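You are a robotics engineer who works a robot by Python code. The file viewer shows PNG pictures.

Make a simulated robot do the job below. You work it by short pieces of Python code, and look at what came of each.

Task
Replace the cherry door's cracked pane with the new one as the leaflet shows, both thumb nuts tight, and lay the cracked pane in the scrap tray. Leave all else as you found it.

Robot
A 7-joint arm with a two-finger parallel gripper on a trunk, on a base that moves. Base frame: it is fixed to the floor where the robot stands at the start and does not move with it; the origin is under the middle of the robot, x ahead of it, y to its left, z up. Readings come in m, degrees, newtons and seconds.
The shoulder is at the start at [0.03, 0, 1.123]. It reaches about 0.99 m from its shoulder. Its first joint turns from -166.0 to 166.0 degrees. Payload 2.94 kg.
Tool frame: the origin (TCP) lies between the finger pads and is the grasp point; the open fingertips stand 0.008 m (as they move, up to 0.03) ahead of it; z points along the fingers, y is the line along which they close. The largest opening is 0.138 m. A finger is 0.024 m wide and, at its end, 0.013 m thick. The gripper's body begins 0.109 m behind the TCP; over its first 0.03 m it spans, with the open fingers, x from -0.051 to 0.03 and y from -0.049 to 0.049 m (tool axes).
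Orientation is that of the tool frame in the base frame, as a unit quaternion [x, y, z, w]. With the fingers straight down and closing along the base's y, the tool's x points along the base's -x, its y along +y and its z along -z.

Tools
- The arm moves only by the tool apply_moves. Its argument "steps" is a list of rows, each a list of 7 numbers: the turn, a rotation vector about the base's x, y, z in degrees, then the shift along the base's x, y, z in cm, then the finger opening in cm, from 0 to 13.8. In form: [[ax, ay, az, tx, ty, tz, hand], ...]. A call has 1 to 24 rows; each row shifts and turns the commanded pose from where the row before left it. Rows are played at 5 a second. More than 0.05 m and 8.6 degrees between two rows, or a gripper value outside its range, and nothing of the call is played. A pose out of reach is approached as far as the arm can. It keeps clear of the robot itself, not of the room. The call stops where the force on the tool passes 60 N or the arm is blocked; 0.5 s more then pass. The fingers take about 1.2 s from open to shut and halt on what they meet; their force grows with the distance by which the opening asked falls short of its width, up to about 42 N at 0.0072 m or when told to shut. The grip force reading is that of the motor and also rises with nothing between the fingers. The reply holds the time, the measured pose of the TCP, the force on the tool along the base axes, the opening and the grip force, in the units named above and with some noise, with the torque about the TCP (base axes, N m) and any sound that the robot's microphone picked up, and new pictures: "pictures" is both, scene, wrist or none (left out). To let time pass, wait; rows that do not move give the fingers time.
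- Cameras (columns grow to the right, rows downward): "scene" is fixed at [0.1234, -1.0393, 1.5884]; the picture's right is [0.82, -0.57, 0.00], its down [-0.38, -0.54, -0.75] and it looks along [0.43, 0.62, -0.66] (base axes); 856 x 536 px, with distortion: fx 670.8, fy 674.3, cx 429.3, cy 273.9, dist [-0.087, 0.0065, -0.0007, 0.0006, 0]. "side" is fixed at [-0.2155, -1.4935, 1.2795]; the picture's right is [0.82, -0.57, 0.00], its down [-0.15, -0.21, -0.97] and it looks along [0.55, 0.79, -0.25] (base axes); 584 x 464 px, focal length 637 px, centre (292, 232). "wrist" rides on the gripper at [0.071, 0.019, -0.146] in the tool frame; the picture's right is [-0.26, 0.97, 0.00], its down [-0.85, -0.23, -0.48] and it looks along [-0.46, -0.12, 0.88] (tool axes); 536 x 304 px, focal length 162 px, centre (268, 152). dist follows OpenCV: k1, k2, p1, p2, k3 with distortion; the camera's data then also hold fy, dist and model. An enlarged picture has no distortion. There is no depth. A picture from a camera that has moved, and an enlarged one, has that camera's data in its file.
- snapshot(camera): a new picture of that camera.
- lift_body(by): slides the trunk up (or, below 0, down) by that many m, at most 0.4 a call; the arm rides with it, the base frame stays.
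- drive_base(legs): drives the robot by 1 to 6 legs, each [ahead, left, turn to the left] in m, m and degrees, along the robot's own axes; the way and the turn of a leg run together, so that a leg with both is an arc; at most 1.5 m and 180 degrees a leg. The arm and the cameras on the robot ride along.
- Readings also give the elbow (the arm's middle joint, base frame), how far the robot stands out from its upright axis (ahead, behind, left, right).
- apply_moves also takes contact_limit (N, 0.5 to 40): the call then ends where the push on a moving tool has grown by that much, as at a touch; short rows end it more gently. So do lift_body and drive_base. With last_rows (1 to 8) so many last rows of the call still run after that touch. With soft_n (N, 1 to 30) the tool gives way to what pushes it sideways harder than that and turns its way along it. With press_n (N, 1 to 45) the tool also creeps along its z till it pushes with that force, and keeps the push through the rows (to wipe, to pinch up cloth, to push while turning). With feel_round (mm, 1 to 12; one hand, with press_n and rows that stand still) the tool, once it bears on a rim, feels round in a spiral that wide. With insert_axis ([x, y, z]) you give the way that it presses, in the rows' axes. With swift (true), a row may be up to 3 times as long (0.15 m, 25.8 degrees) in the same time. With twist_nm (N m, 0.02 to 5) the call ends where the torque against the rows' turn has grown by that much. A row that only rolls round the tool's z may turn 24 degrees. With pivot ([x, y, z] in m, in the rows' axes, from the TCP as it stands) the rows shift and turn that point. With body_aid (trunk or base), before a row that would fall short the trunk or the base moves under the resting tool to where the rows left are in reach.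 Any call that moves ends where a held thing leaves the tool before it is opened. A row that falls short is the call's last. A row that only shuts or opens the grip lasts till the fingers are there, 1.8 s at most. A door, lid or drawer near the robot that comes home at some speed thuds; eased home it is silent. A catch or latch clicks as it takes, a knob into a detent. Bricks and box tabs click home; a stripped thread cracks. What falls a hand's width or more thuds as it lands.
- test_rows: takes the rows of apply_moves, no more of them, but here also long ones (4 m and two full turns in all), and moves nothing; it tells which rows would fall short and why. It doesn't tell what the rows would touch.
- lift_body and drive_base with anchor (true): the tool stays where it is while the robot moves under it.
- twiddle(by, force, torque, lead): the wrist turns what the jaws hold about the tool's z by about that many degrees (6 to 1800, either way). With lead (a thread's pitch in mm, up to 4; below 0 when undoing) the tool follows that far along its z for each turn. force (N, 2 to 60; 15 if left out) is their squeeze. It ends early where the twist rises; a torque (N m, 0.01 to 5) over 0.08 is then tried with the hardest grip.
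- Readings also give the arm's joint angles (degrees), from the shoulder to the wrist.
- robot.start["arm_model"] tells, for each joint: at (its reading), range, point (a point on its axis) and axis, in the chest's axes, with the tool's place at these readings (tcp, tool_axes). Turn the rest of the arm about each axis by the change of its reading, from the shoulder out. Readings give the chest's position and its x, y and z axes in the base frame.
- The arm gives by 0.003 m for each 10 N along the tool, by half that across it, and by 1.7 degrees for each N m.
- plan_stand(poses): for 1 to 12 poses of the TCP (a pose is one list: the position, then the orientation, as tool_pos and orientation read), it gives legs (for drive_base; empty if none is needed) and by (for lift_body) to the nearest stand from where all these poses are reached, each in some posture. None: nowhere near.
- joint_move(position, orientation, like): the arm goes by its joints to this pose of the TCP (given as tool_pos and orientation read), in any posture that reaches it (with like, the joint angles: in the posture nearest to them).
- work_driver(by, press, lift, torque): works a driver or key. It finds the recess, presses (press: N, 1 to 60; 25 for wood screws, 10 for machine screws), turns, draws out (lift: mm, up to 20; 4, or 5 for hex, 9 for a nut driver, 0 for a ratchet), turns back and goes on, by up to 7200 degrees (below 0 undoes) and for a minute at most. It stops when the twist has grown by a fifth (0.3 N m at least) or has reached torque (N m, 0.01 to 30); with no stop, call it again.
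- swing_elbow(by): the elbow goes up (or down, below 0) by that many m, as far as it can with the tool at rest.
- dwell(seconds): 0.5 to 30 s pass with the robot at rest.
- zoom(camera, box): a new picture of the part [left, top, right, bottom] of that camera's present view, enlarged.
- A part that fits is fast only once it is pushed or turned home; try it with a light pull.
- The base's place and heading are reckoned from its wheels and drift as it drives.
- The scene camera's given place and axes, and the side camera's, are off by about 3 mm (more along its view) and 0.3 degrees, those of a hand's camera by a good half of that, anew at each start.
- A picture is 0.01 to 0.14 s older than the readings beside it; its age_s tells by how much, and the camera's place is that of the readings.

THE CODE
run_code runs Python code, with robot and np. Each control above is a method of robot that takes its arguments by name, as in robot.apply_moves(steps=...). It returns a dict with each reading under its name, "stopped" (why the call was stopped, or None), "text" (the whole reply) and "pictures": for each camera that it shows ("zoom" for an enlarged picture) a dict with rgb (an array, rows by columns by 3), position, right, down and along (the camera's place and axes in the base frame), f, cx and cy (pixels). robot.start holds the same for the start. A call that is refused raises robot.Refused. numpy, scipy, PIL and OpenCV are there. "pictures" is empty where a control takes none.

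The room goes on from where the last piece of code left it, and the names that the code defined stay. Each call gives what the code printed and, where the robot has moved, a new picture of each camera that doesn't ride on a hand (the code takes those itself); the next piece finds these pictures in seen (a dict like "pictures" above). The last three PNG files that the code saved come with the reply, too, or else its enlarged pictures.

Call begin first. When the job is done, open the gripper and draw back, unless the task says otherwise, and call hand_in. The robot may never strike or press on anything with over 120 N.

Request:
begin()

```text
The code runs in /workdir/runs/start0.
t: 0.0
tool_pos: [0.1598, -0.4237, 1.129]
orientation: [0.0, 1.0, 0.0, 0.001]
force: [-0.2, -0.6, -0.3]
torque: [0.02, 0.03, -0.01]
opening: 0.1382
finger_force: 0.0
joint angles: [31.2, 14.5, -49.5, 96.8, 11.4, 73.9, -83.0]
elbow: [0.1115, -0.0781, 1.4643]
trunk travel left (down, up): [-0.344, 0.11]
robot x, y, heading: [-0.0014, -0.0005, -0.2]
stands out: [0.283, 0.283, 0.283, 0.515]
chest position: [-0.0004, 0.0001, 1.1226]
chest axes: [[1.0, 0.0, 0.0], [0.0, 1.0, 0.0], [0.0, 0.0, 1.0]]
at 0 s; pictures: scene, side
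```

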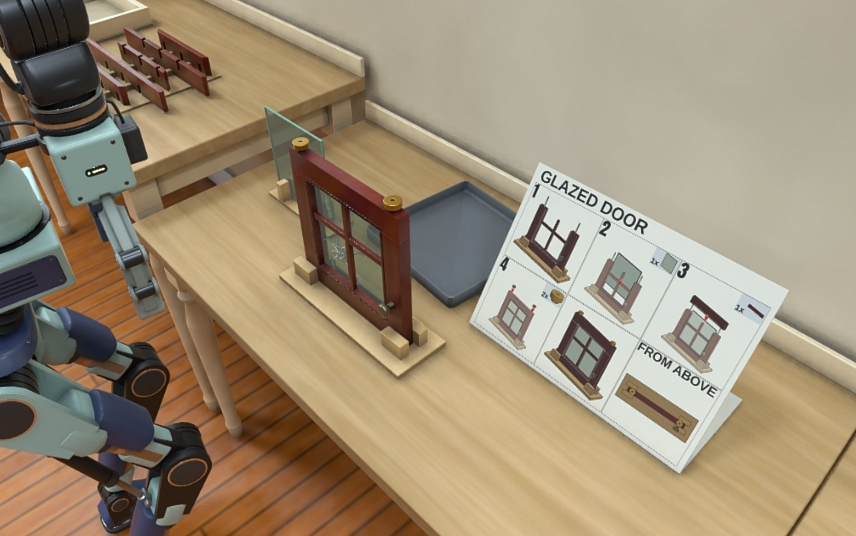

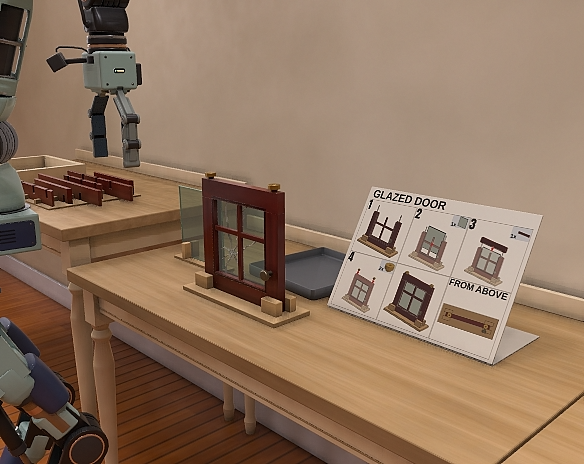

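```python
from PIL import Image
import cv2, json
def save(p, name):
    Image.fromarray(p['rgb']).save(name)
print(robot.start.keys())
print(robot.start['arm_model'])
r=robot.zoom(camera='scene', box=[465,150,795,480]); save(r['pictures']['zoom'],'a.png')
print({k:v for k,v in r['pictures']['zoom'].items() if k!='rgb'}, r['pictures']['zoom']['rgb'].shape)
r=robot.zoom(camera='scene', box=[240,90,500,390]); save(r['pictures']['zoom'],'b.png')
r=robot.zoom(camera='side', box=[160,160,360,340]); save(r['pictures']['zoom'],'c.png')
```

```text
dict_keys(['stopped', 'text', 't', 'tool_pos', 'orientation', 'force', 'torque', 'opening', 'finger_force', 'joint angles', 'elbow', 'trunk travel left (down, up)', 'robot x, y, heading', 'stands out', 'chest position', 'chest axes', 'pictures', 'arm_model'])
{'at': [31.23, 14.51, -49.47, 96.81, 11.44, 73.92, -83.0], 'range': [[-164.0, 164.0], [-84.0, 118.0], [-147.0, 147.0], [2.0, 147.0], [-164.0, 164.0], [-115.0, 115.0], [-172.0, 172.0]], 'point': [[0.03, 0.0, -0.14], [0.03, 0.0, 0.0], [0.0531, -0.014, 0.1046], [0.1121, -0.0802, 0.3429], [0.1331, -0.1954, 0.3442], [0.161, -0.4224, 0.2784], [0.161, -0.4224, 0.2084]], 'axis': [[0.0, 0.0, -1.0], [0.5185, 0.8551, 0.0], [0.2143, -0.13, 0.9681], [0.9661, 0.1741, -0.1905], [0.1173, -0.9538, -0.2766], [0.9925, 0.122, 0.0001], [0.0001, -0.0004, -1.0]], 'slides': [False, False, False, False, False, False, False], 'tcp': [0.161, -0.4225, 0.0064], 'tool_axes': [[-1.0, -0.0001, -0.0001], [-0.0001, 1.0, -0.0004], [0.0001, -0.0004, -1.0]]}
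{'position': array([ 0.1234, -1.0393,  1.5884]), 'right': array([ 0.8208, -0.5713,  0.    ]), 'down': array([-0.3773, -0.5421, -0.7508]), 'along': array([ 0.4289,  0.6162, -0.6605]), 'f': 1060.3, 'cx': 129.4, 'cy': 200.2, 'age_s': 0.079} (537, 856, 3)
at 0 s; pictures: a.png, b.png, c.png
```

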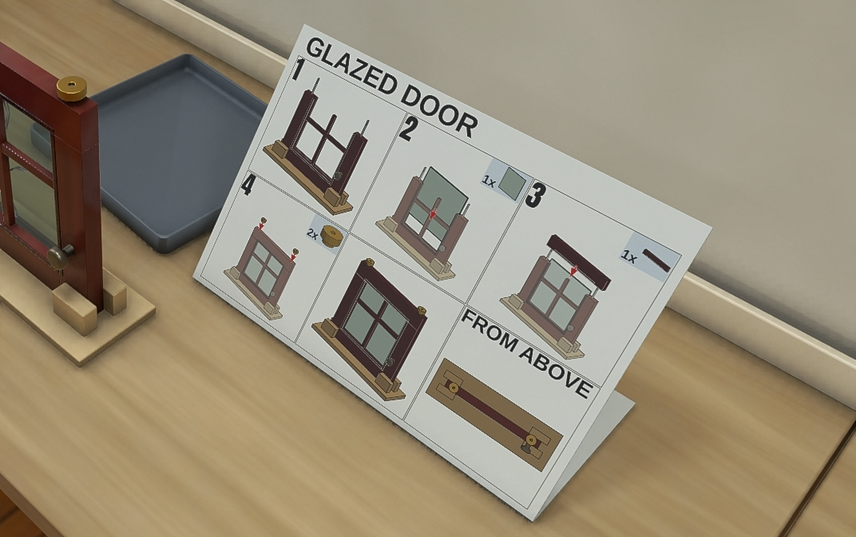

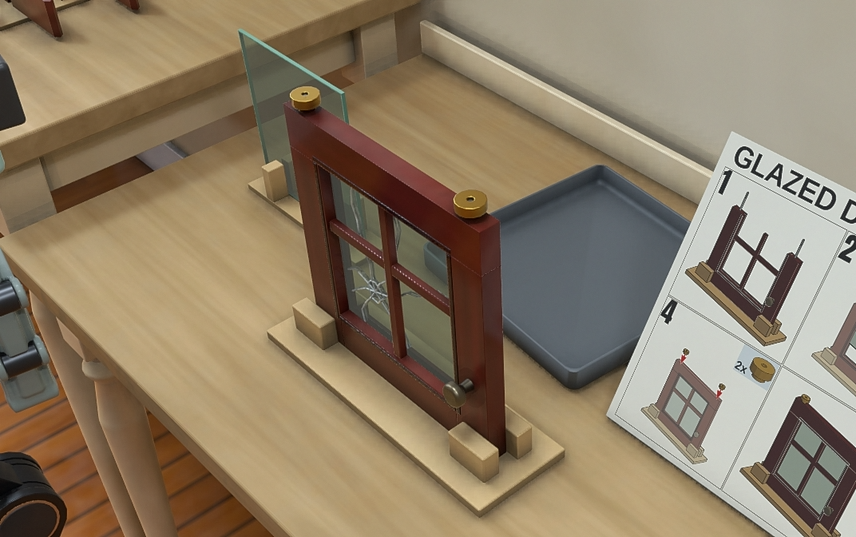

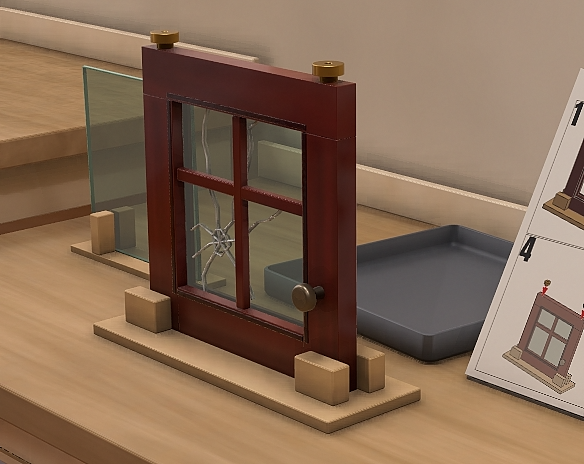

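```python
r=robot.zoom(camera='scene', box=[495,175,690,325]); save(r['pictures']['zoom'],'a.png')
r=robot.zoom(camera='scene', box=[470,255,650,410]); save(r['pictures']['zoom'],'b.png')
r=robot.zoom(camera='scene', box=[600,255,790,460]); save(r['pictures']['zoom'],'c.png')
```

```text
at 0 s; pictures: a.png, b.png, c.png
```

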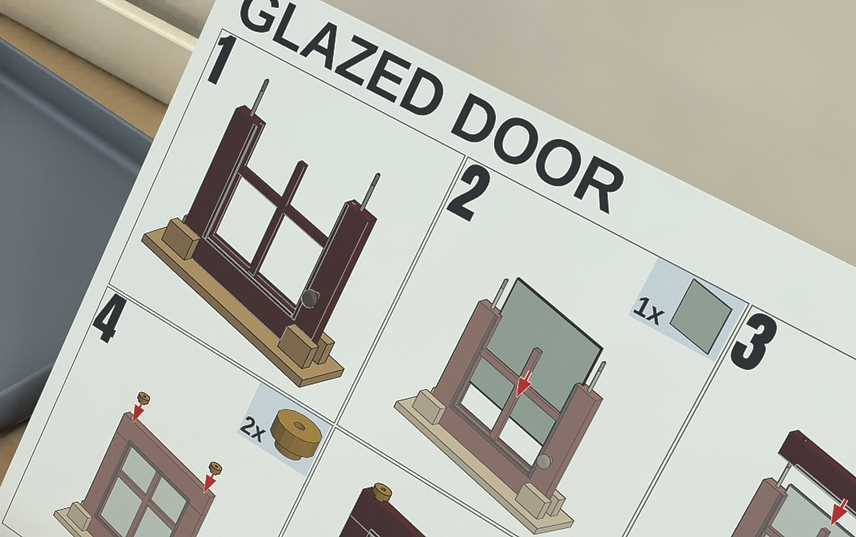

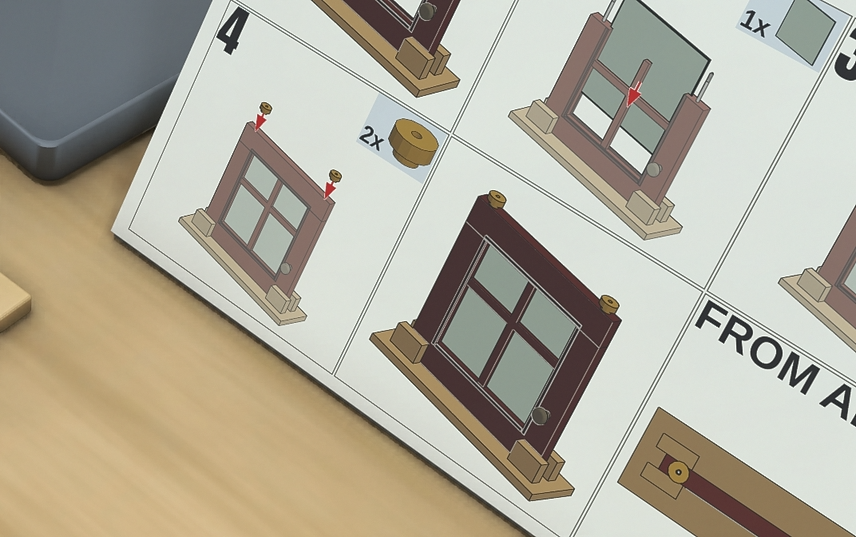

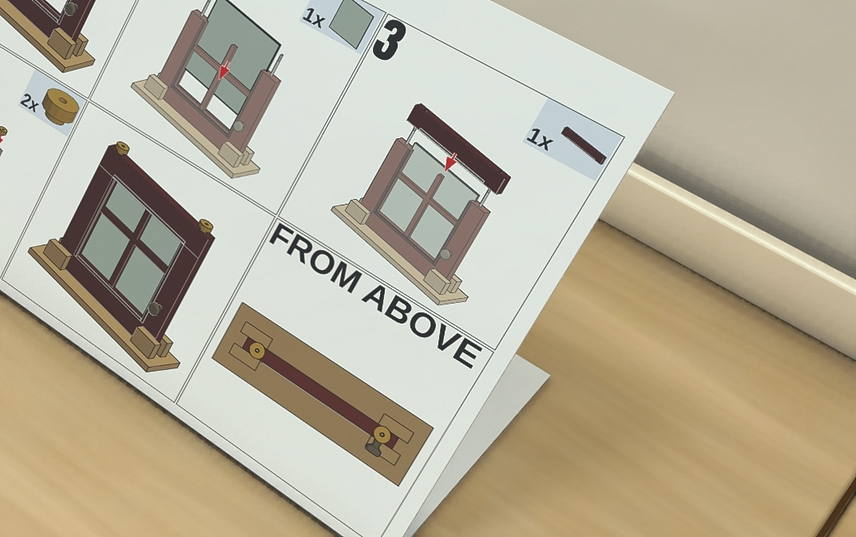

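```python
Z={}
r=robot.zoom(camera='scene', box=[255,100,425,230]); save(r['pictures']['zoom'],'a.png'); Z['sc_top']=r['pictures']['zoom']
r=robot.zoom(camera='side', box=[170,160,300,230]); save(r['pictures']['zoom'],'b.png'); Z['si_top']=r['pictures']['zoom']
r=robot.zoom(camera='side', box=[320,180,550,370]); save(r['pictures']['zoom'],'c.png')
for k in Z: print({a:v for a,v in Z[k].items() if a!='rgb'})
print(robot.start['pictures']['scene'].keys())
```

```text
{'position': array([ 0.1234, -1.0393,  1.5884]), 'right': array([ 0.8208, -0.5713,  0.    ]), 'down': array([-0.3773, -0.5421, -0.7508]), 'along': array([ 0.4289,  0.6162, -0.6605]), 'f': 2740.2, 'cx': 797.0, 'cy': 714.8, 'age_s': 0.079}
{'position': array([-0.2155, -1.4935,  1.2795]), 'right': array([ 0.8202, -0.5721,  0.    ]), 'down': array([-0.1451, -0.2081, -0.9673]), 'along': array([ 0.5534,  0.7934, -0.2537]), 'f': 2863.5, 'cx': 548.1, 'cy': 398.2, 'age_s': 0.061}
dict_keys(['position', 'right', 'down', 'along', 'f', 'cx', 'cy', 'fy', 'dist', 'model', 'age_s', 'rgb'])
at 0 s; pictures: a.png, b.png, c.png
```

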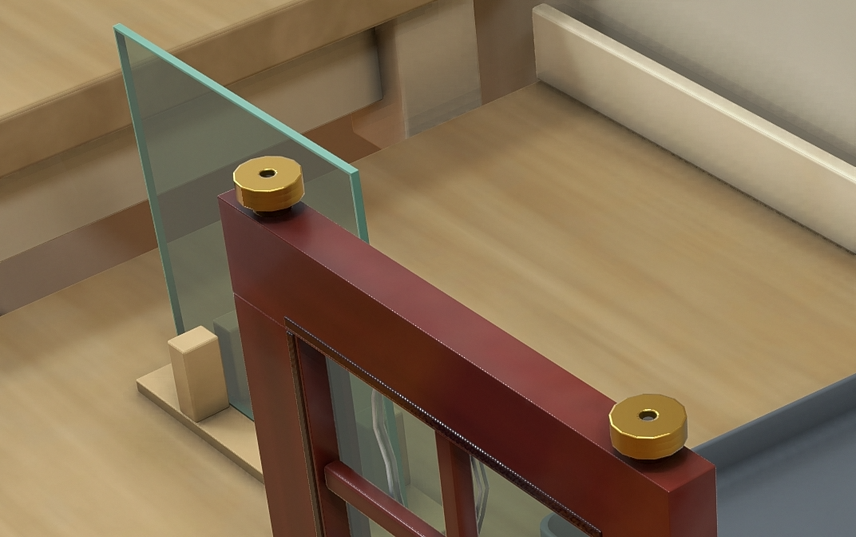

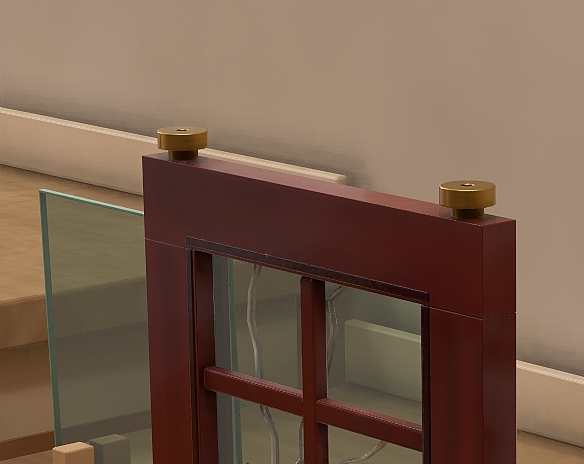

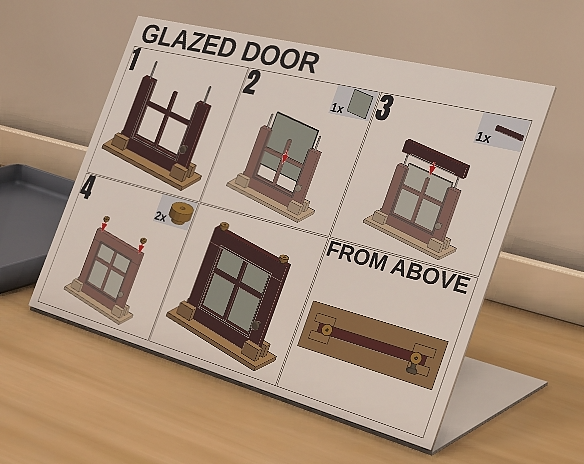

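```python
np.set_printoptions(precision=4, suppress=True)
def ray(p,u,v):
    if 'dist' in p and p['dist'] is not None:
        K=np.array([[p['f'],0,p['cx']],[0,p.get('fy',p['f']),p['cy']],[0,0,1]])
        xy=cv2.undistortPoints(np.array([[[u,v]]],float),K,np.array(p['dist'],float))[0,0]
    else:
        xy=[(u-p['cx'])/p['f'],(v-p['cy'])/p['f']]
    d=np.array(p['along'])+xy[0]*np.array(p['right'])+xy[1]*np.array(p['down'])
    return np.array(p['position'],float), d/np.linalg.norm(d)
def tri(*obs):
    A=np.zeros((3,3));b=np.zeros(3);R=[]
    for p,u,v in obs:
        o,d=ray(p,u,v);M=np.eye(3)-np.outer(d,d);A+=M;b+=M@o;R.append((o,M))
    x=np.linalg.solve(A,b)
    return x,[round(float(np.linalg.norm(M@(x-o))*1000),1) for o,M in R]
def onz(p,u,v,z):
    o,d=ray(p,u,v);return o+d*(z-o[2])/d[2]
def onplane(p,u,v,P0,n):
    o,d=ray(p,u,v);return o+d*np.dot(np.array(P0)-o,n)/np.dot(d,n)
def proj(p,X):
    X=np.array(X,float)-p['position'];c=np.array([X@p['right'],X@p['down'],X@p['along']])
    if 'dist' in p and p['dist'] is not None:
        K=np.array([[p['f'],0,p['cx']],[0,p.get('fy',p['f']),p['cy']],[0,0,1]])
        return cv2.projectPoints(c[None],np.zeros(3),np.zeros(3),K,np.array(p['dist'],float))[0][0,0]
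    return np.array([p['cx']+p['f']*c[0]/c[2],p['cy']+p['f']*c[1]/c[2]])
a,b=Z['sc_top'],Z['si_top']
for n,(p,q) in dict(nutF=((268,173),(182,130)),nutN=((648,414),(467,184)),rF=((218,196),(142,156)),rN=((669,492),(483,225)),rNb=((716,467),(516,220)),pane=((117,27),(42,190)),seamF=((233,292),(145,239))).items():
    print(n,*tri((a,*p),(b,*q)))
r=robot.zoom(camera='scene', box=[240,90,500,390]); Z['sc_d']=r['pictures']['zoom']
r=robot.zoom(camera='side', box=[160,160,360,340]); Z['si_d']=r['pictures']['zoom']
a,b=Z['sc_d'],Z['si_d']
for n,(p,q) in dict(baseNf=((481,506),(329,421)),baseNb=((565,452),(420,390)),baseFf=((267,333),(93,324)),trayN=((574,372),(430,335)),trayF=((600,166),(455,225)),pbase=((248,183),(70,245)),knob=((453,395),(303,297))).items():
    print(n,*tri((a,*p),(b,*q)))
r=robot.snapshot(camera='wrist'); print(r['pictures'].keys()); save(r['pictures']['wrist'],'w.png')
print({a:v for a,v in r['pictures']['wrist'].items() if a!='rgb'})
```

```text
nutF [ 0.5007 -0.1238  1.0269] [1.6, 1.6]
nutN [ 0.5341 -0.3537  1.0286] [1.9, 1.9]
rF [ 0.4864 -0.1031  1.0112] [1.5, 1.5]
rN [ 0.5259 -0.3795  1.0137] [1.8, 1.8]
rNb [ 0.5478 -0.3757  1.013 ] [2.0, 2.0]
pane [0.5623 0.1916 0.9393] [1.5, 1.5]
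seamF [ 0.4866 -0.1026  0.965 ] [1.4, 1.4]
baseNf [ 0.4911 -0.4184  0.7375] [2.8, 2.8]
baseNb [ 0.5936 -0.4089  0.7389] [3.1, 3.1]
baseFf [ 0.4332 -0.0843  0.738 ] [2.4, 2.4]
trayN [ 0.6567 -0.3379  0.756 ] [2.5, 2.5]
trayF [ 0.9074 -0.0509  0.7537] [2.6, 2.6]
pbase [0.5406 0.2025 0.7295] [2.6, 2.6]
knob [ 0.5017 -0.3616  0.8295] [2.0, 2.0]
dict_keys(['wrist'])
{'position': array([ 0.0898, -0.4031,  1.2753]), 'right': array([0.2618, 0.9651, 0.0012]), 'down': array([ 0.8481, -0.2306,  0.4772]), 'along': array([ 0.4608, -0.1239, -0.8788]), 'f': 162.2, 'cx': 268.0, 'cy': 152.0, 'age_s': 0.05}
at 0 s; pictures: w.png
```

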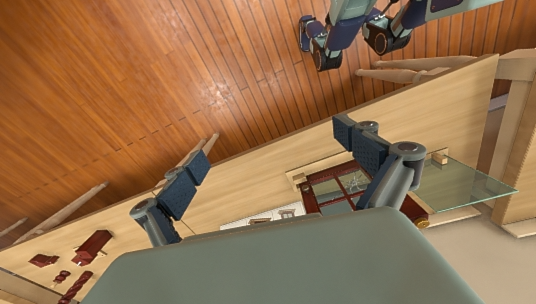

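```python
from scipy.spatial.transform import Rotation as Rot
import time
S={'r':robot.start}
def upd(r):
    if 'tool_pos' in r: S['r']=r
    return r
def pos(): return np.array(S['r']['tool_pos'],float)
def ori(): return Rot.from_quat(S['r']['orientation'])
def brief(r=None):
    r=r or S['r']
    m=Rot.from_quat(r['orientation']).as_matrix()
    print('t',r['t'],'pos',np.array(r['tool_pos']),'z',m[:,2].round(3),'y',m[:,1].round(3),'F',r['force'],'T',r['torque'],'open',r['opening'],'ff',r['finger_force'],'stop',r['stopped'], {k:r[k] for k in r if 'sound' in k or 'mean' in k or 'heard' in k})
def Rdown(yaw):
    # yaw: turn about base z from the start orientation (tool y along +y)
    return Rot.from_euler('z',yaw,degrees=True)*Rot.from_quat([0,1,0,0])
G={'hand':13.8}
def rows_to(P,R=None,hand=None,step=0.03,astep=6.0,frm=None):
    p0,R0=frm if frm is not None else (pos(),ori())
    hand=G['hand'] if hand is None else hand
    dp=np.array(P,float)-p0
    rv=np.zeros(3) if R is None else (R*R0.inv()).as_rotvec(degrees=True)
    n=int(max(1,np.ceil(np.linalg.norm(dp)/step),np.ceil(np.linalg.norm(rv)/astep)))
    return [list(map(float,np.r_[rv/n,dp/n*100,hand])) for i in range(n)]
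def play(rows,pictures='none',quiet=False,**kw):
    for i in range(0,len(rows),24):
        r=upd(robot.apply_moves(steps=rows[i:i+24],pictures=pictures,**kw))
        G['hand']=rows[min(len(rows),i+24)-1][6]
        if r['stopped']: break
    if not quiet: brief()
    return r
def go(P,R=None,hand=None,step=0.03,astep=6.0,**kw):
    return play(rows_to(P,R,hand,step,astep),**kw)
def rel(d,hand=None,step=0.03,**kw):
    return play(rows_to(pos()+np.array(d,float),None,hand,step),**kw)
def grip(h,n=1,**kw):
    return play([[0,0,0,0,0,0,h]]*n,**kw)
def snap(cam,name=None):
    p=robot.snapshot(camera=cam)['pictures'][cam]
    if name: save(p,name)
    return p
def zoom(cam,box,name=None):
    p=robot.zoom(camera=cam,box=[int(round(x)) for x in box])['pictures']['zoom']
    if name: save(p,name)
    return p
r=upd(robot.lift_body(by=0.08)); print(r['text'])
r=go([0.44,-0.24,1.17],Rdown(8.3)); print(r['text'])
W={}
W['w1']=snap('wrist','w.png')
```

```text
t: 1.5
tool_pos: [0.1606, -0.4222, 1.2088]
orientation: [0.0, 1.0, 0.0, 0.001]
force: [0.0, -0.3, 0.0]
torque: [-0.01, 0.0, 0.06]
opening: 0.1382
finger_force: 0.1
joint angles: [31.0, 14.6, -49.8, 96.8, 11.6, 74.0, -83.1]
elbow: [0.1162, -0.0817, 1.5447]
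trunk travel left (down, up): [-0.424, 0.03]
robot x, y, heading: [-0.0014, -0.0005, -0.2]
stands out: [0.283, 0.283, 0.283, 0.515]
chest position: [0.0008, 0.0012, 1.2018]
chest axes: [[1.0, 0.0, 0.0], [0.0, 1.0, 0.0], [0.0, 0.0, 1.0]]
t 4.4 pos [ 0.4412 -0.2399  1.1736] z [-0.006 -0.002 -1.   ] y [-0.142  0.99  -0.002] F [-1.4, -1.0, -0.6] T [0.03, 0.02, 0.01] open 0.1382 ff 0.1 stop None {}
t: 4.4
tool_pos: [0.4412, -0.2399, 1.1736]
orientation: [-0.071, 0.998, -0.001, -0.003]
force: [-1.4, -1.0, -0.6]
torque: [0.03, 0.02, 0.01]
opening: 0.1382
finger_force: 0.1
joint angles: [3.8, 19.4, -33.2, 94.0, 10.8, 70.0, -47.3]
elbow: [0.1741, -0.0297, 1.5326]
joints allow a turn about the tool's z of: [260.0, -130.0]
trunk travel left (down, up): [-0.424, 0.03]
robot x, y, heading: [-0.0014, -0.0005, -0.2]
stands out: [0.494, 0.283, 0.283, 0.332]
chest position: [0.0007, 0.0011, 1.2018]
chest axes: [[1.0, 0.0, 0.0001], [0.0, 1.0, 0.0001], [-0.0001, -0.0001, 1.0]]
at 4 s; pictures: scene, side, w.png
```

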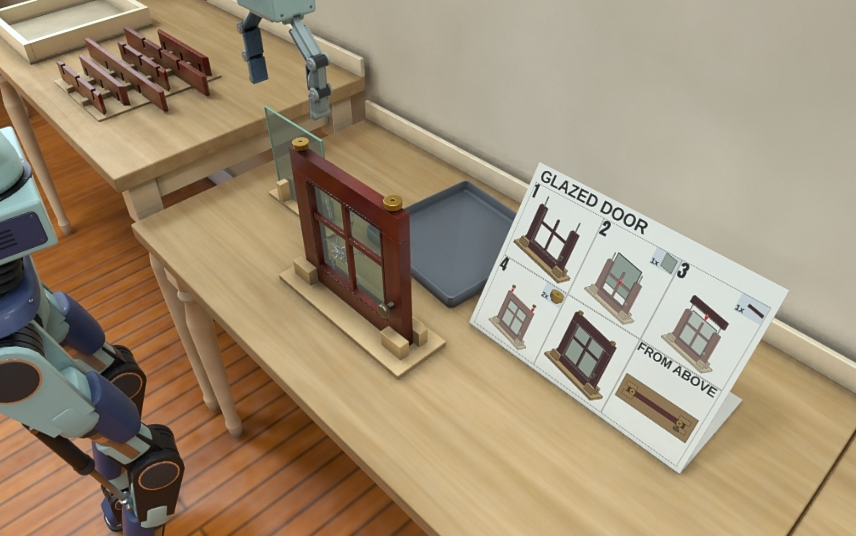

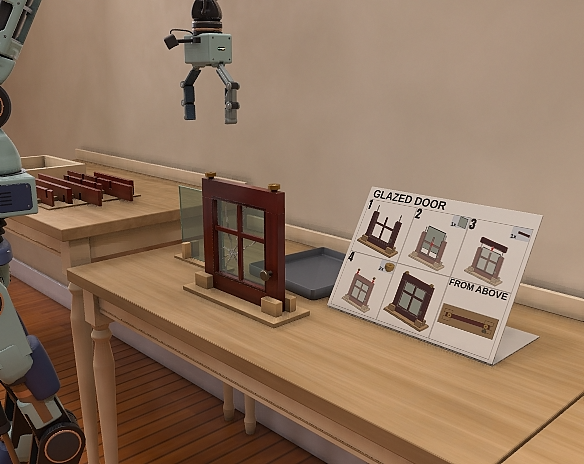

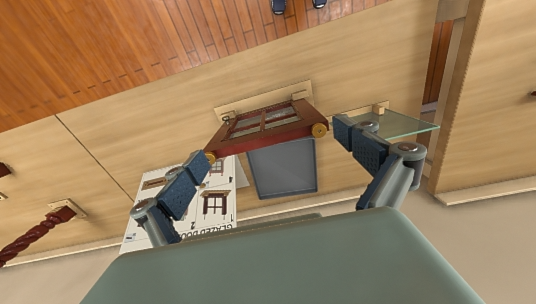

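```python
grip(13.8,2)
W['a']=zoom('wrist',[190,70,450,210],'a.png')
go([0.58,-0.22,1.12],Rdown(8.3)); grip(13.8,2)
W['w2']=snap('wrist','w.png')
W['b']=zoom('wrist',[130,0,450,190],'b.png')
for k in 'ab': print({a:v for a,v in W[k].items() if a!='rgb'}, W[k]['rgb'].shape)
```

```text
t 4.8 pos [ 0.4409 -0.24    1.1737] z [-0.002 -0.002 -1.   ] y [-0.144  0.99  -0.002] F [-1.0, -0.6, -0.2] T [-0.02, -0.01, 0.02] open 0.1382 ff 0.1 stop None {'mean force': [0.38, -0.24, 0.39]}
t 6.6 pos [ 0.5802 -0.2188  1.1179] z [-0.     0.002 -1.   ] y [-0.148  0.989  0.002] F [0.0, -0.3, 0.0] T [0.02, -0.02, 0.0] open 0.1382 ff 0.1 stop None {}
t 7.0 pos [ 0.5805 -0.2186  1.1178] z [ 0.002  0.002 -1.   ] y [-0.148  0.989  0.002] F [0.1, -0.6, -0.3] T [0.03, -0.01, -0.01] open 0.1382 ff 0.1 stop None {'mean force': [0.22, -0.3, 0.1]}
{'position': array([ 0.3687, -0.23  ,  1.3199]), 'right': array([ 0.1251,  0.9921, -0.0028]), 'down': array([ 0.8741, -0.1088,  0.4733]), 'along': array([ 0.4693, -0.0617, -0.8809]), 'f': 334.3, 'cx': 160.8, 'cy': 176.7, 'age_s': 0.021} (304, 536, 3)
{'position': array([ 0.508 , -0.2113,  1.2635]), 'right': array([0.1163, 0.9932, 0.0027]), 'down': array([ 0.8723, -0.1034,  0.478 ]), 'along': array([ 0.475 , -0.0532, -0.8784]), 'f': 259.5, 'cx': 232.8, 'cy': 243.2, 'age_s': 0.051} (304, 536, 3)
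at 7 s; pictures: scene, side, a.png, w.png, b.png
```

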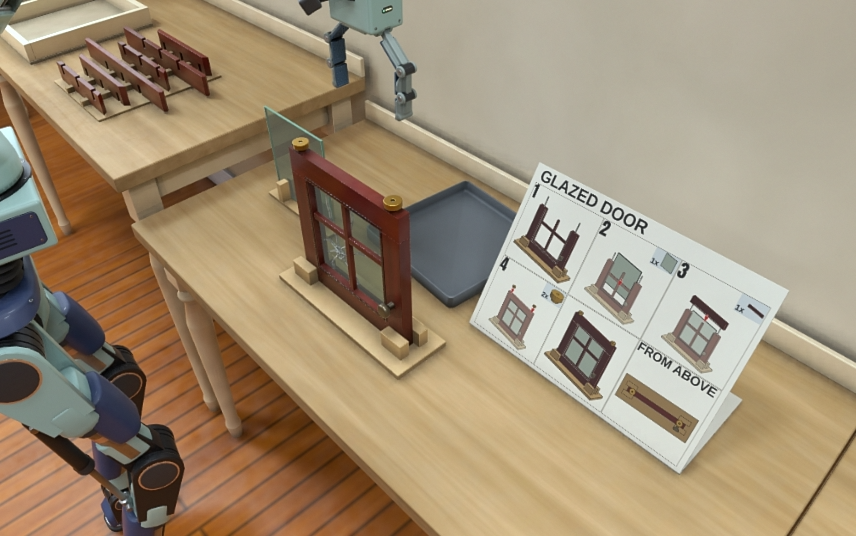

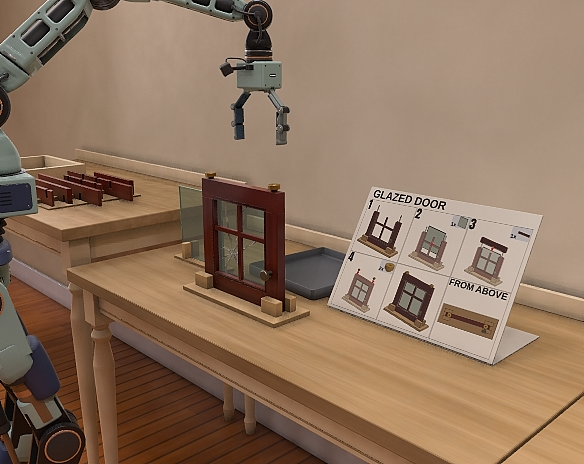

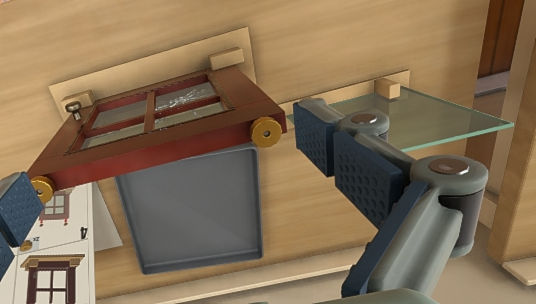

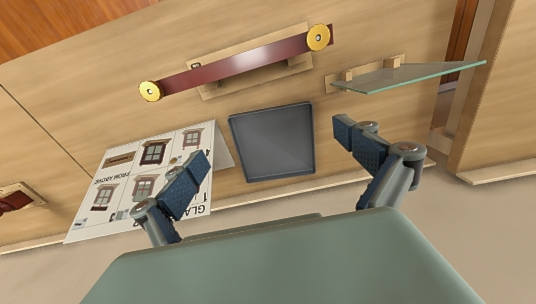

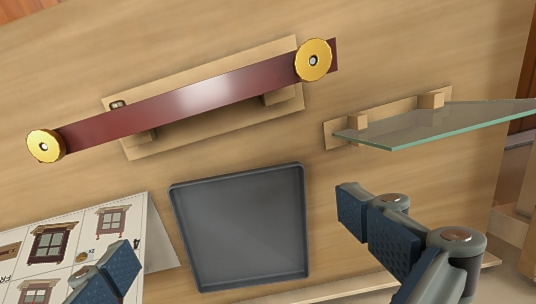

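```python
def zoomat(cam,X,k=6,name=None,base=None):
    p=base if base is not None else snap(cam)
    H,Wd=p['rgb'].shape[:2]
    u,v=proj(p,X); w=Wd/k/2; h=H/k/2
    u=min(max(u,w),Wd-w); v=min(max(v,h),H-h)
    return zoom(cam,[u-w,v-h,u+w,v+h],name)
def montage(ims,name,cols=2,scale=1):
    ims=[i['rgb'] if isinstance(i,dict) else i for i in ims]
    H=max(i.shape[0] for i in ims);Wd=max(i.shape[1] for i in ims)
    rows=(len(ims)+cols-1)//cols
    M=np.zeros((rows*H,cols*Wd,3),np.uint8)
    for n,i in enumerate(ims):
        M[(n//cols)*H:(n//cols)*H+i.shape[0],(n%cols)*Wd:(n%cols)*Wd+i.shape[1]]=i
    if scale!=1: M=cv2.resize(M,None,fx=scale,fy=scale,interpolation=cv2.INTER_CUBIC)
    Image.fromarray(M).save(name)
NF=np.array([0.5007,-0.1238,1.027]); NN=np.array([0.5341,-0.3537,1.027])
zf=zoomat('wrist',NF); zn=zoomat('wrist',NN)
print(proj(zf,NF),proj(zn,NN))
montage([zf,zn],'a.png',scale=1.5)
a,b=W['a'],W['b']
print(tri((a,267,133),(b,313,61)))
print(tri((a,39,192),(b,43,147)))
for n,(p,q) in dict(t1=((141,274),(198,293)),t2=((263,258),(309,277)),t3=((257,145),(303,161))).items(): print(n,tri((a,*p),(b,*q)))
print(tri((W['w1'],439,127),(W['w2'],486,61)))
```

```text
[267.3531 152.7927] [267.9158 150.1474]
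(array([ 0.4887, -0.149 ,  1.033 ]), [0.3, 0.3])
(array([ 0.5225, -0.3719,  1.0349]), [0.3, 0.3])
t1 (array([ 0.9151, -0.3456,  0.7528]), [0.5, 0.5])
t2 (array([ 0.8832, -0.076 ,  0.7722]), [0.3, 0.3])
t3 (array([ 0.6174, -0.0927,  0.7743]), [0.6, 0.6])
(array([0.5466, 0.1542, 0.9511]), [0.4, 0.4])
at 7 s; pictures: a.png
```

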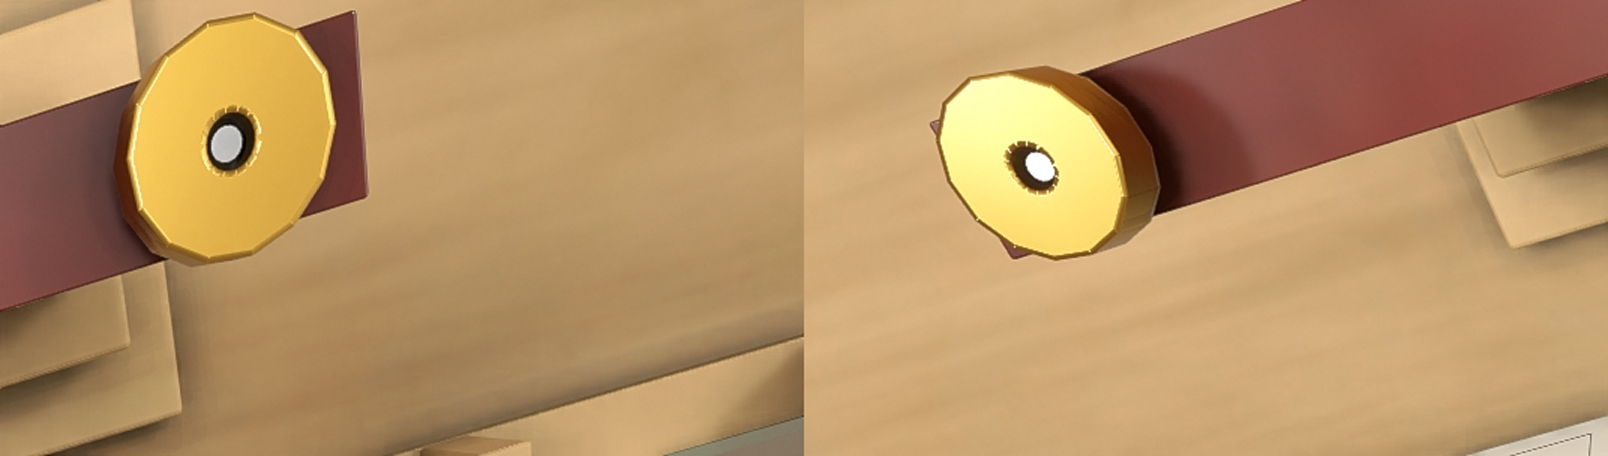

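```python
from scipy import ndimage as ndi
NF=np.array([0.4887,-0.149,1.033]); NN=np.array([0.5225,-0.3719,1.034])
def nut_hole(p):
    im=p['rgb'].astype(float)
    R_,G_,B_=im[...,0],im[...,1],im[...,2]
    hsv=cv2.cvtColor(p['rgb'],cv2.COLOR_RGB2HSV)
    y=(hsv[...,0]>=14)&(hsv[...,0]<=35)&((R_-B_)>70)&(hsv[...,2]>90)
    holes=ndi.binary_fill_holes(y)&~y
    holes=ndi.binary_opening(holes,iterations=2)
    l,n=ndi.label(holes); best=None
    for i in range(1,n+1):
        m=l==i; A=m.sum()
        if A<100 or A>6000: continue
        v,u=ndi.center_of_mass(m); d=np.hypot(u-268,v-152)
        if best is None or d<best[0]: best=(d,u,v,A)
    return None if best is None else best[1:]
CAL=[]
def calview(P,yaw):
    go(P,Rdown(yaw),quiet=True); grip(13.8,3,quiet=True)
    base=snap('wrist')
    for nm,X in (('F',NF),('N',NN)):
        z=zoomat('wrist',X,base=base); CAL.append(dict(n=nm,p=z,h=nut_hole(z),tp=pos(),tq=ori()))
calview([0.58,-0.26,1.11],8.3)
calview([0.51,-0.26,1.11],8.3)
calview([0.52,-0.32,1.11],-81.7)
calview([0.50,-0.20,1.11],-81.7)
calview([0.44,-0.27,1.11],-171.7)
calview([0.50,-0.26,1.11],-171.7)
ims=[]
for c in CAL:
    im=c['p']['rgb'].copy()
    if c['h']: cv2.drawMarker(im,(int(round(c['h'][0])),int(round(c['h'][1]))),(0,0,255),cv2.MARKER_CROSS,14,1)
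    ims.append(im); print(c['n'],c['h'])
montage(ims,'a.png',cols=3)
print(S['r']['text'])
```

```text
F (np.float64(275.38397017707365), np.float64(146.88816402609507), np.int64(1073))
N (np.float64(280.63134978229317), np.float64(150.35413642960813), np.int64(689))
F (np.float64(267.97305389221555), np.float64(151.37724550898204), np.int64(668))
N (np.float64(270.36507936507934), np.float64(150.6031746031746), np.int64(441))
F None
N (np.float64(259.0664893617021), np.float64(145.06382978723406), np.int64(376))
F (np.float64(258.0752972258917), np.float64(145.35006605019814), np.int64(757))
N (np.float64(263.30348258706465), np.float64(147.17412935323384), np.int64(201))
F (np.float64(257.2503912363067), np.float64(167.5117370892019), np.int64(639))
N (np.float64(243.5131164742917), np.float64(169.88457502623294), np.int64(953))
F (np.float64(256.8154897494305), np.float64(159.41913439635536), np.int64(439))
N (np.float64(247.67944785276075), np.float64(157.5138036809816), np.int64(652))
t: 22.2
tool_pos: [0.4993, -0.2607, 1.1098]
orientation: [0.998, 0.069, 0.001, -0.003]
force: [-0.4, 0.2, 1.2]
mean force: [-0.29, 0.23, 0.12]
torque: [0.02, 0.0, 0.0]
opening: 0.1382
finger_force: 0.0
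joint angles: [-12.1, 47.7, -68.5, 85.9, 45.1, 77.4, 112.0]
elbow: [0.3043, 0.0232, 1.4363]
joints allow a turn about the tool's z of: [70.0, -320.0]
trunk travel left (down, up): [-0.424, 0.03]
robot x, y, heading: [-0.0014, -0.0005, -0.2]
stands out: [0.598, 0.283, 0.283, 0.354]
chest position: [0.0008, 0.0012, 1.202]
chest axes: [[1.0, 0.0, 0.0], [0.0, 1.0, 0.0], [0.0, 0.0, 1.0]]
at 22 s; pictures: scene, side, a.png
```

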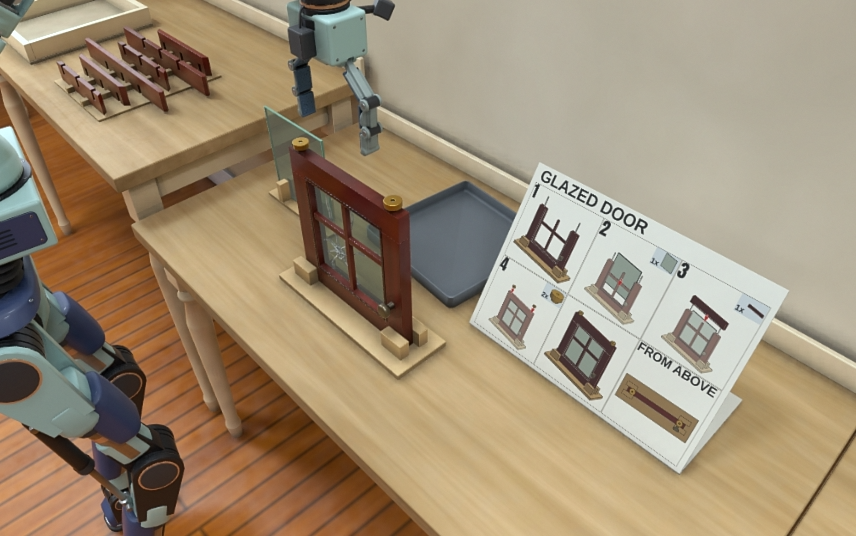

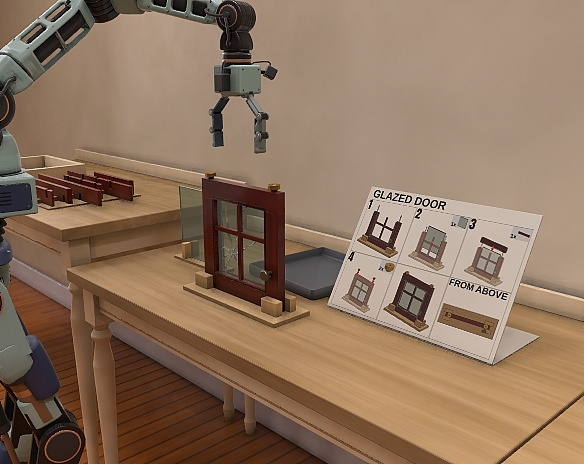

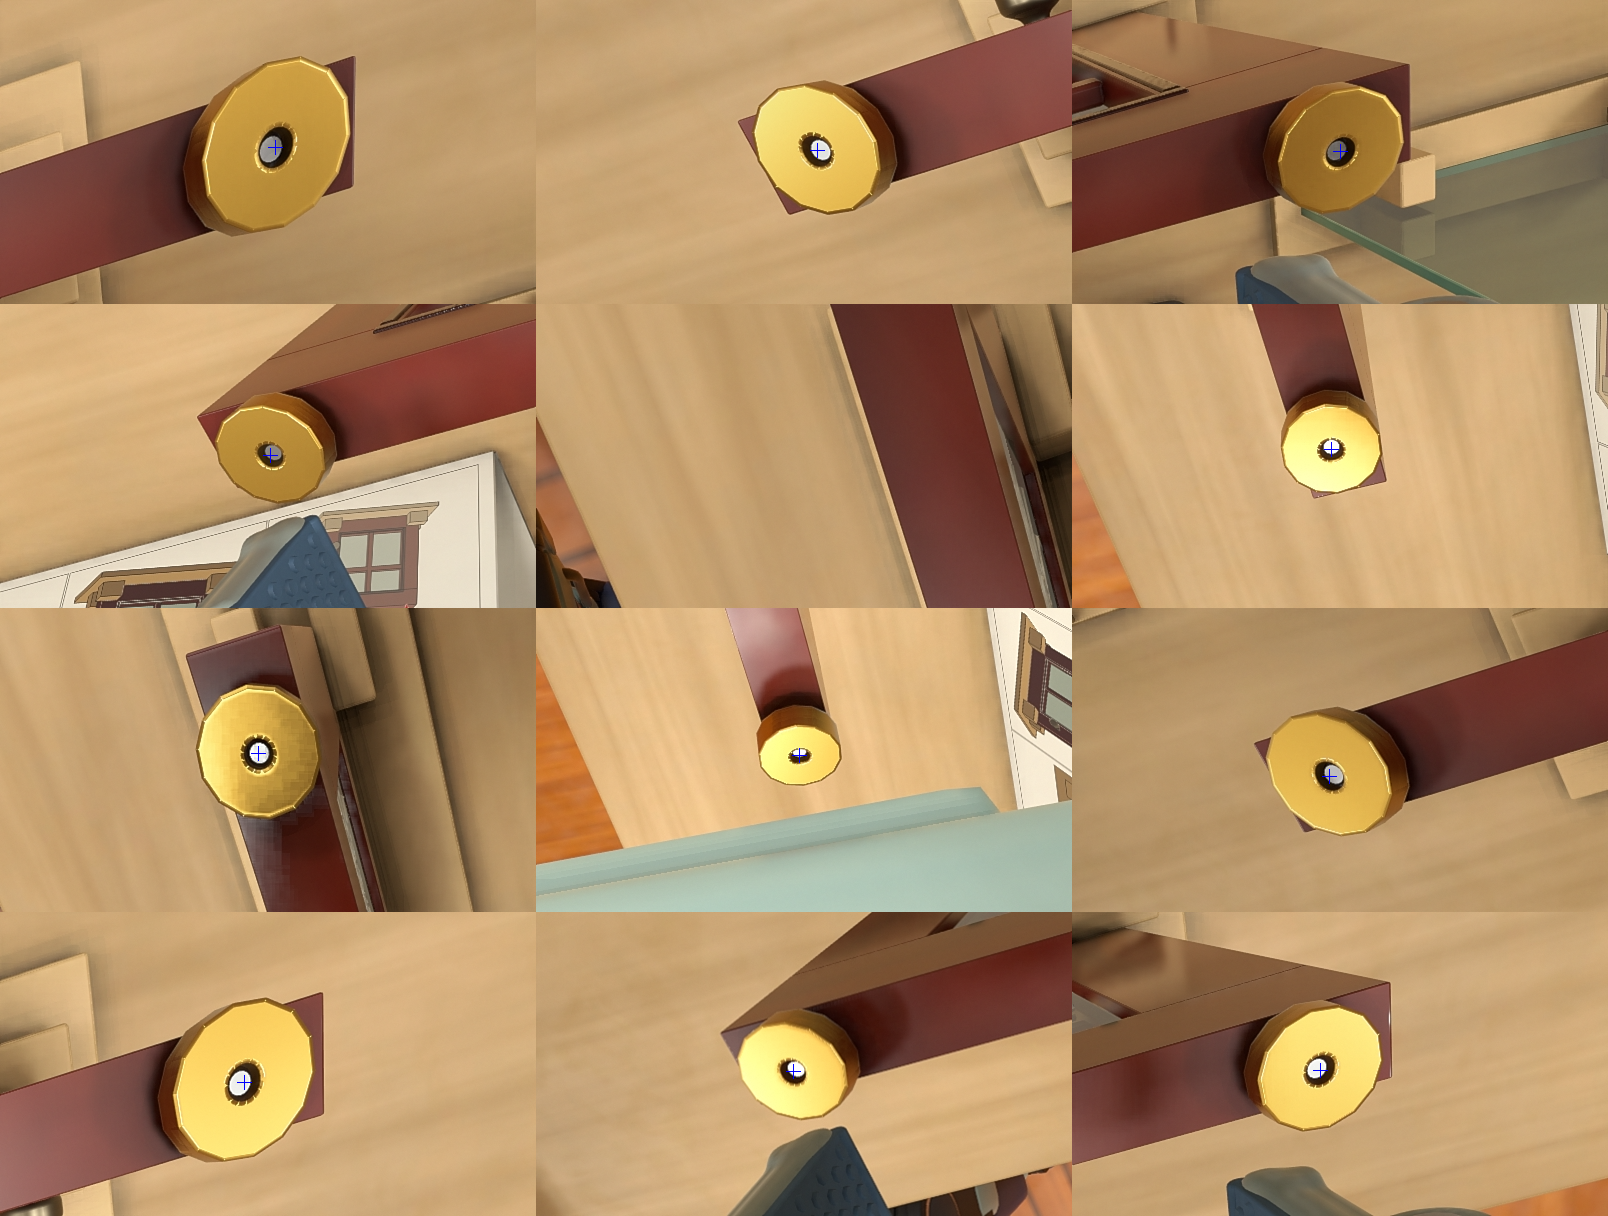

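```python
from scipy.optimize import least_squares
def fixcam(p,c):
    q=dict(p); M=np.c_[p['right'],p['down'],p['along']].astype(float)
    U,_,Vt=np.linalg.svd(M); M=U@Vt
    q['position']=np.array(p['position'])+M@c[:3]
    M2=M@Rot.from_rotvec(c[3:6]).as_matrix()
    q['right'],q['down'],q['along']=M2.T
    return q
obs=[c for c in CAL if c['h']]
def res(x):
    out=[]
    for c in obs:
        X=x[:3] if c['n']=='F' else x[3:6]
        out+=list((proj(fixcam(c['p'],x[6:]),X)-np.array(c['h'][:2]))/1.5)
    out+=list(x[6:9]/0.002)+list(x[9:12]/np.radians(0.2))
    return np.array(out)
s=least_squares(res,np.r_[NF,NN,np.zeros(6)],x_scale=0.001)
print(s.x[:6],s.x[6:9]*1000,np.degrees(s.x[9:]));print((res(s.x)[:-6]*1.5).round(1).reshape(-1,2).T)
cov=np.linalg.inv(s.jac.T@s.jac);print(np.sqrt(np.diag(cov))*1000)
NF,NN,CW=s.x[:3],s.x[3:6],s.x[6:]
d=NF-NN;print(np.linalg.norm(d),np.degrees(np.arctan2(-d[0],d[1])))
```

```text
[ 0.4875 -0.1468  1.0331  0.5216 -0.3697  1.0325] [ 0.0904 -0.2831 -0.5441] [0.1305 0.1853 0.0555]
[[-2.7 -2.1  4.   4.   0.2 -2.4 -2.1 -0.6  0.7  0.7  0.6]
 [ 2.8  1.7 -2.2 -2.8  0.1  0.9 -0.3 -2.4 -2.9  2.1  2.6]]
[0.2411 0.2684 2.0756 0.253  0.4304 2.1803 0.723  1.0662 1.7747 2.3595
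 2.6823 1.8489]
0.22542775164053416 8.715245140250474
at 22 s; pictures: none, as the robot has not moved
```

```python
YAW=8.7
dv=np.array([-np.sin(np.radians(YAW)),np.cos(np.radians(YAW)),0]); nv=np.array([dv[1],-dv[0],0])
def precise(P,R,hand=None,n=3,tol=0.0003,atol=0.15,step=0.03,astep=6.0,**kw):
    r=go(P,R,hand,step=step,astep=astep,quiet=True,**kw)
    if r['stopped']: brief(); return r
    for i in range(n):
        r=grip(G['hand'],2,quiet=True)
        e=np.array(P)-pos(); ea=np.degrees((R*ori().inv()).magnitude())
        if np.linalg.norm(e)<tol and ea<atol: break
        r=play(rows_to(P,R)+[[0,0,0,0,0,0,G['hand']]],quiet=True)
    brief(); return r
precise([NN[0],NN[1],1.10],Rdown(-35))
ims=[];FZ={}
base=snap('side')
for h in (13.8,4.0,2.7,0.6):
    grip(h,2)
    z=zoomat('side',pos()+[0,0,0.0],k=5,base=base); FZ[h]=(z,pos(),ori()); 
    im=z['rgb'].copy(); u,v=proj(z,pos()); cv2.drawMarker(im,(int(u),int(v)),(0,0,255),cv2.MARKER_CROSS,14,1); ims.append(im)
montage(ims,'a.png',cols=2)
print(z['f'],proj(z,NN))
zoom('wrist',[190,60,370,200],'w.png')
```

```text
t 30.3 pos [ 0.5209 -0.3696  1.1001] z [ 0.002 -0.001 -1.   ] y [0.572 0.82  0.001] F [0.3, -0.2, -0.2] T [-0.04, -0.02, 0.0] open 0.1382 ff 0.2 stop None {}
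t 30.7 pos [ 0.521  -0.3696  1.0998] z [ 0.  0. -1.] y [0.572 0.82  0.   ] F [0.4, 0.6, -0.1] T [-0.02, 0.0, -0.01] open 0.1382 ff 0.0 stop None {'mean force': [0.06, 0.1, 0.04]}
t 32.1 pos [ 0.521  -0.3696  1.0997] z [ 0.003  0.001 -1.   ] y [0.578 0.816 0.003] F [0.3, 0.0, -0.1] T [0.02, -0.06, -0.01] open 0.0404 ff 0.1 stop None {'mean force': [-0.14, 0.02, 0.14]}
t 32.9 pos [ 0.521  -0.3696  1.0997] z [ 0.003  0.001 -1.   ] y [0.578 0.816 0.003] F [-0.4, 0.2, -0.9] T [-0.01, -0.03, -0.01] open 0.0269 ff 0.0 stop None {'mean force': [-0.2, 0.15, -0.25]}
t 33.7 pos [ 0.521  -0.3696  1.0997] z [ 0.003  0.001 -1.   ] y [0.578 0.816 0.003] F [0.0, -1.0, 0.1] T [0.0, 0.02, -0.02] open 0.0067 ff 0.1 stop None {'mean force': [0.22, 0.05, 0.05]}
3181.6 [294.7363 388.3671]
at 34 s; pictures: scene, side, a.png, w.png
```

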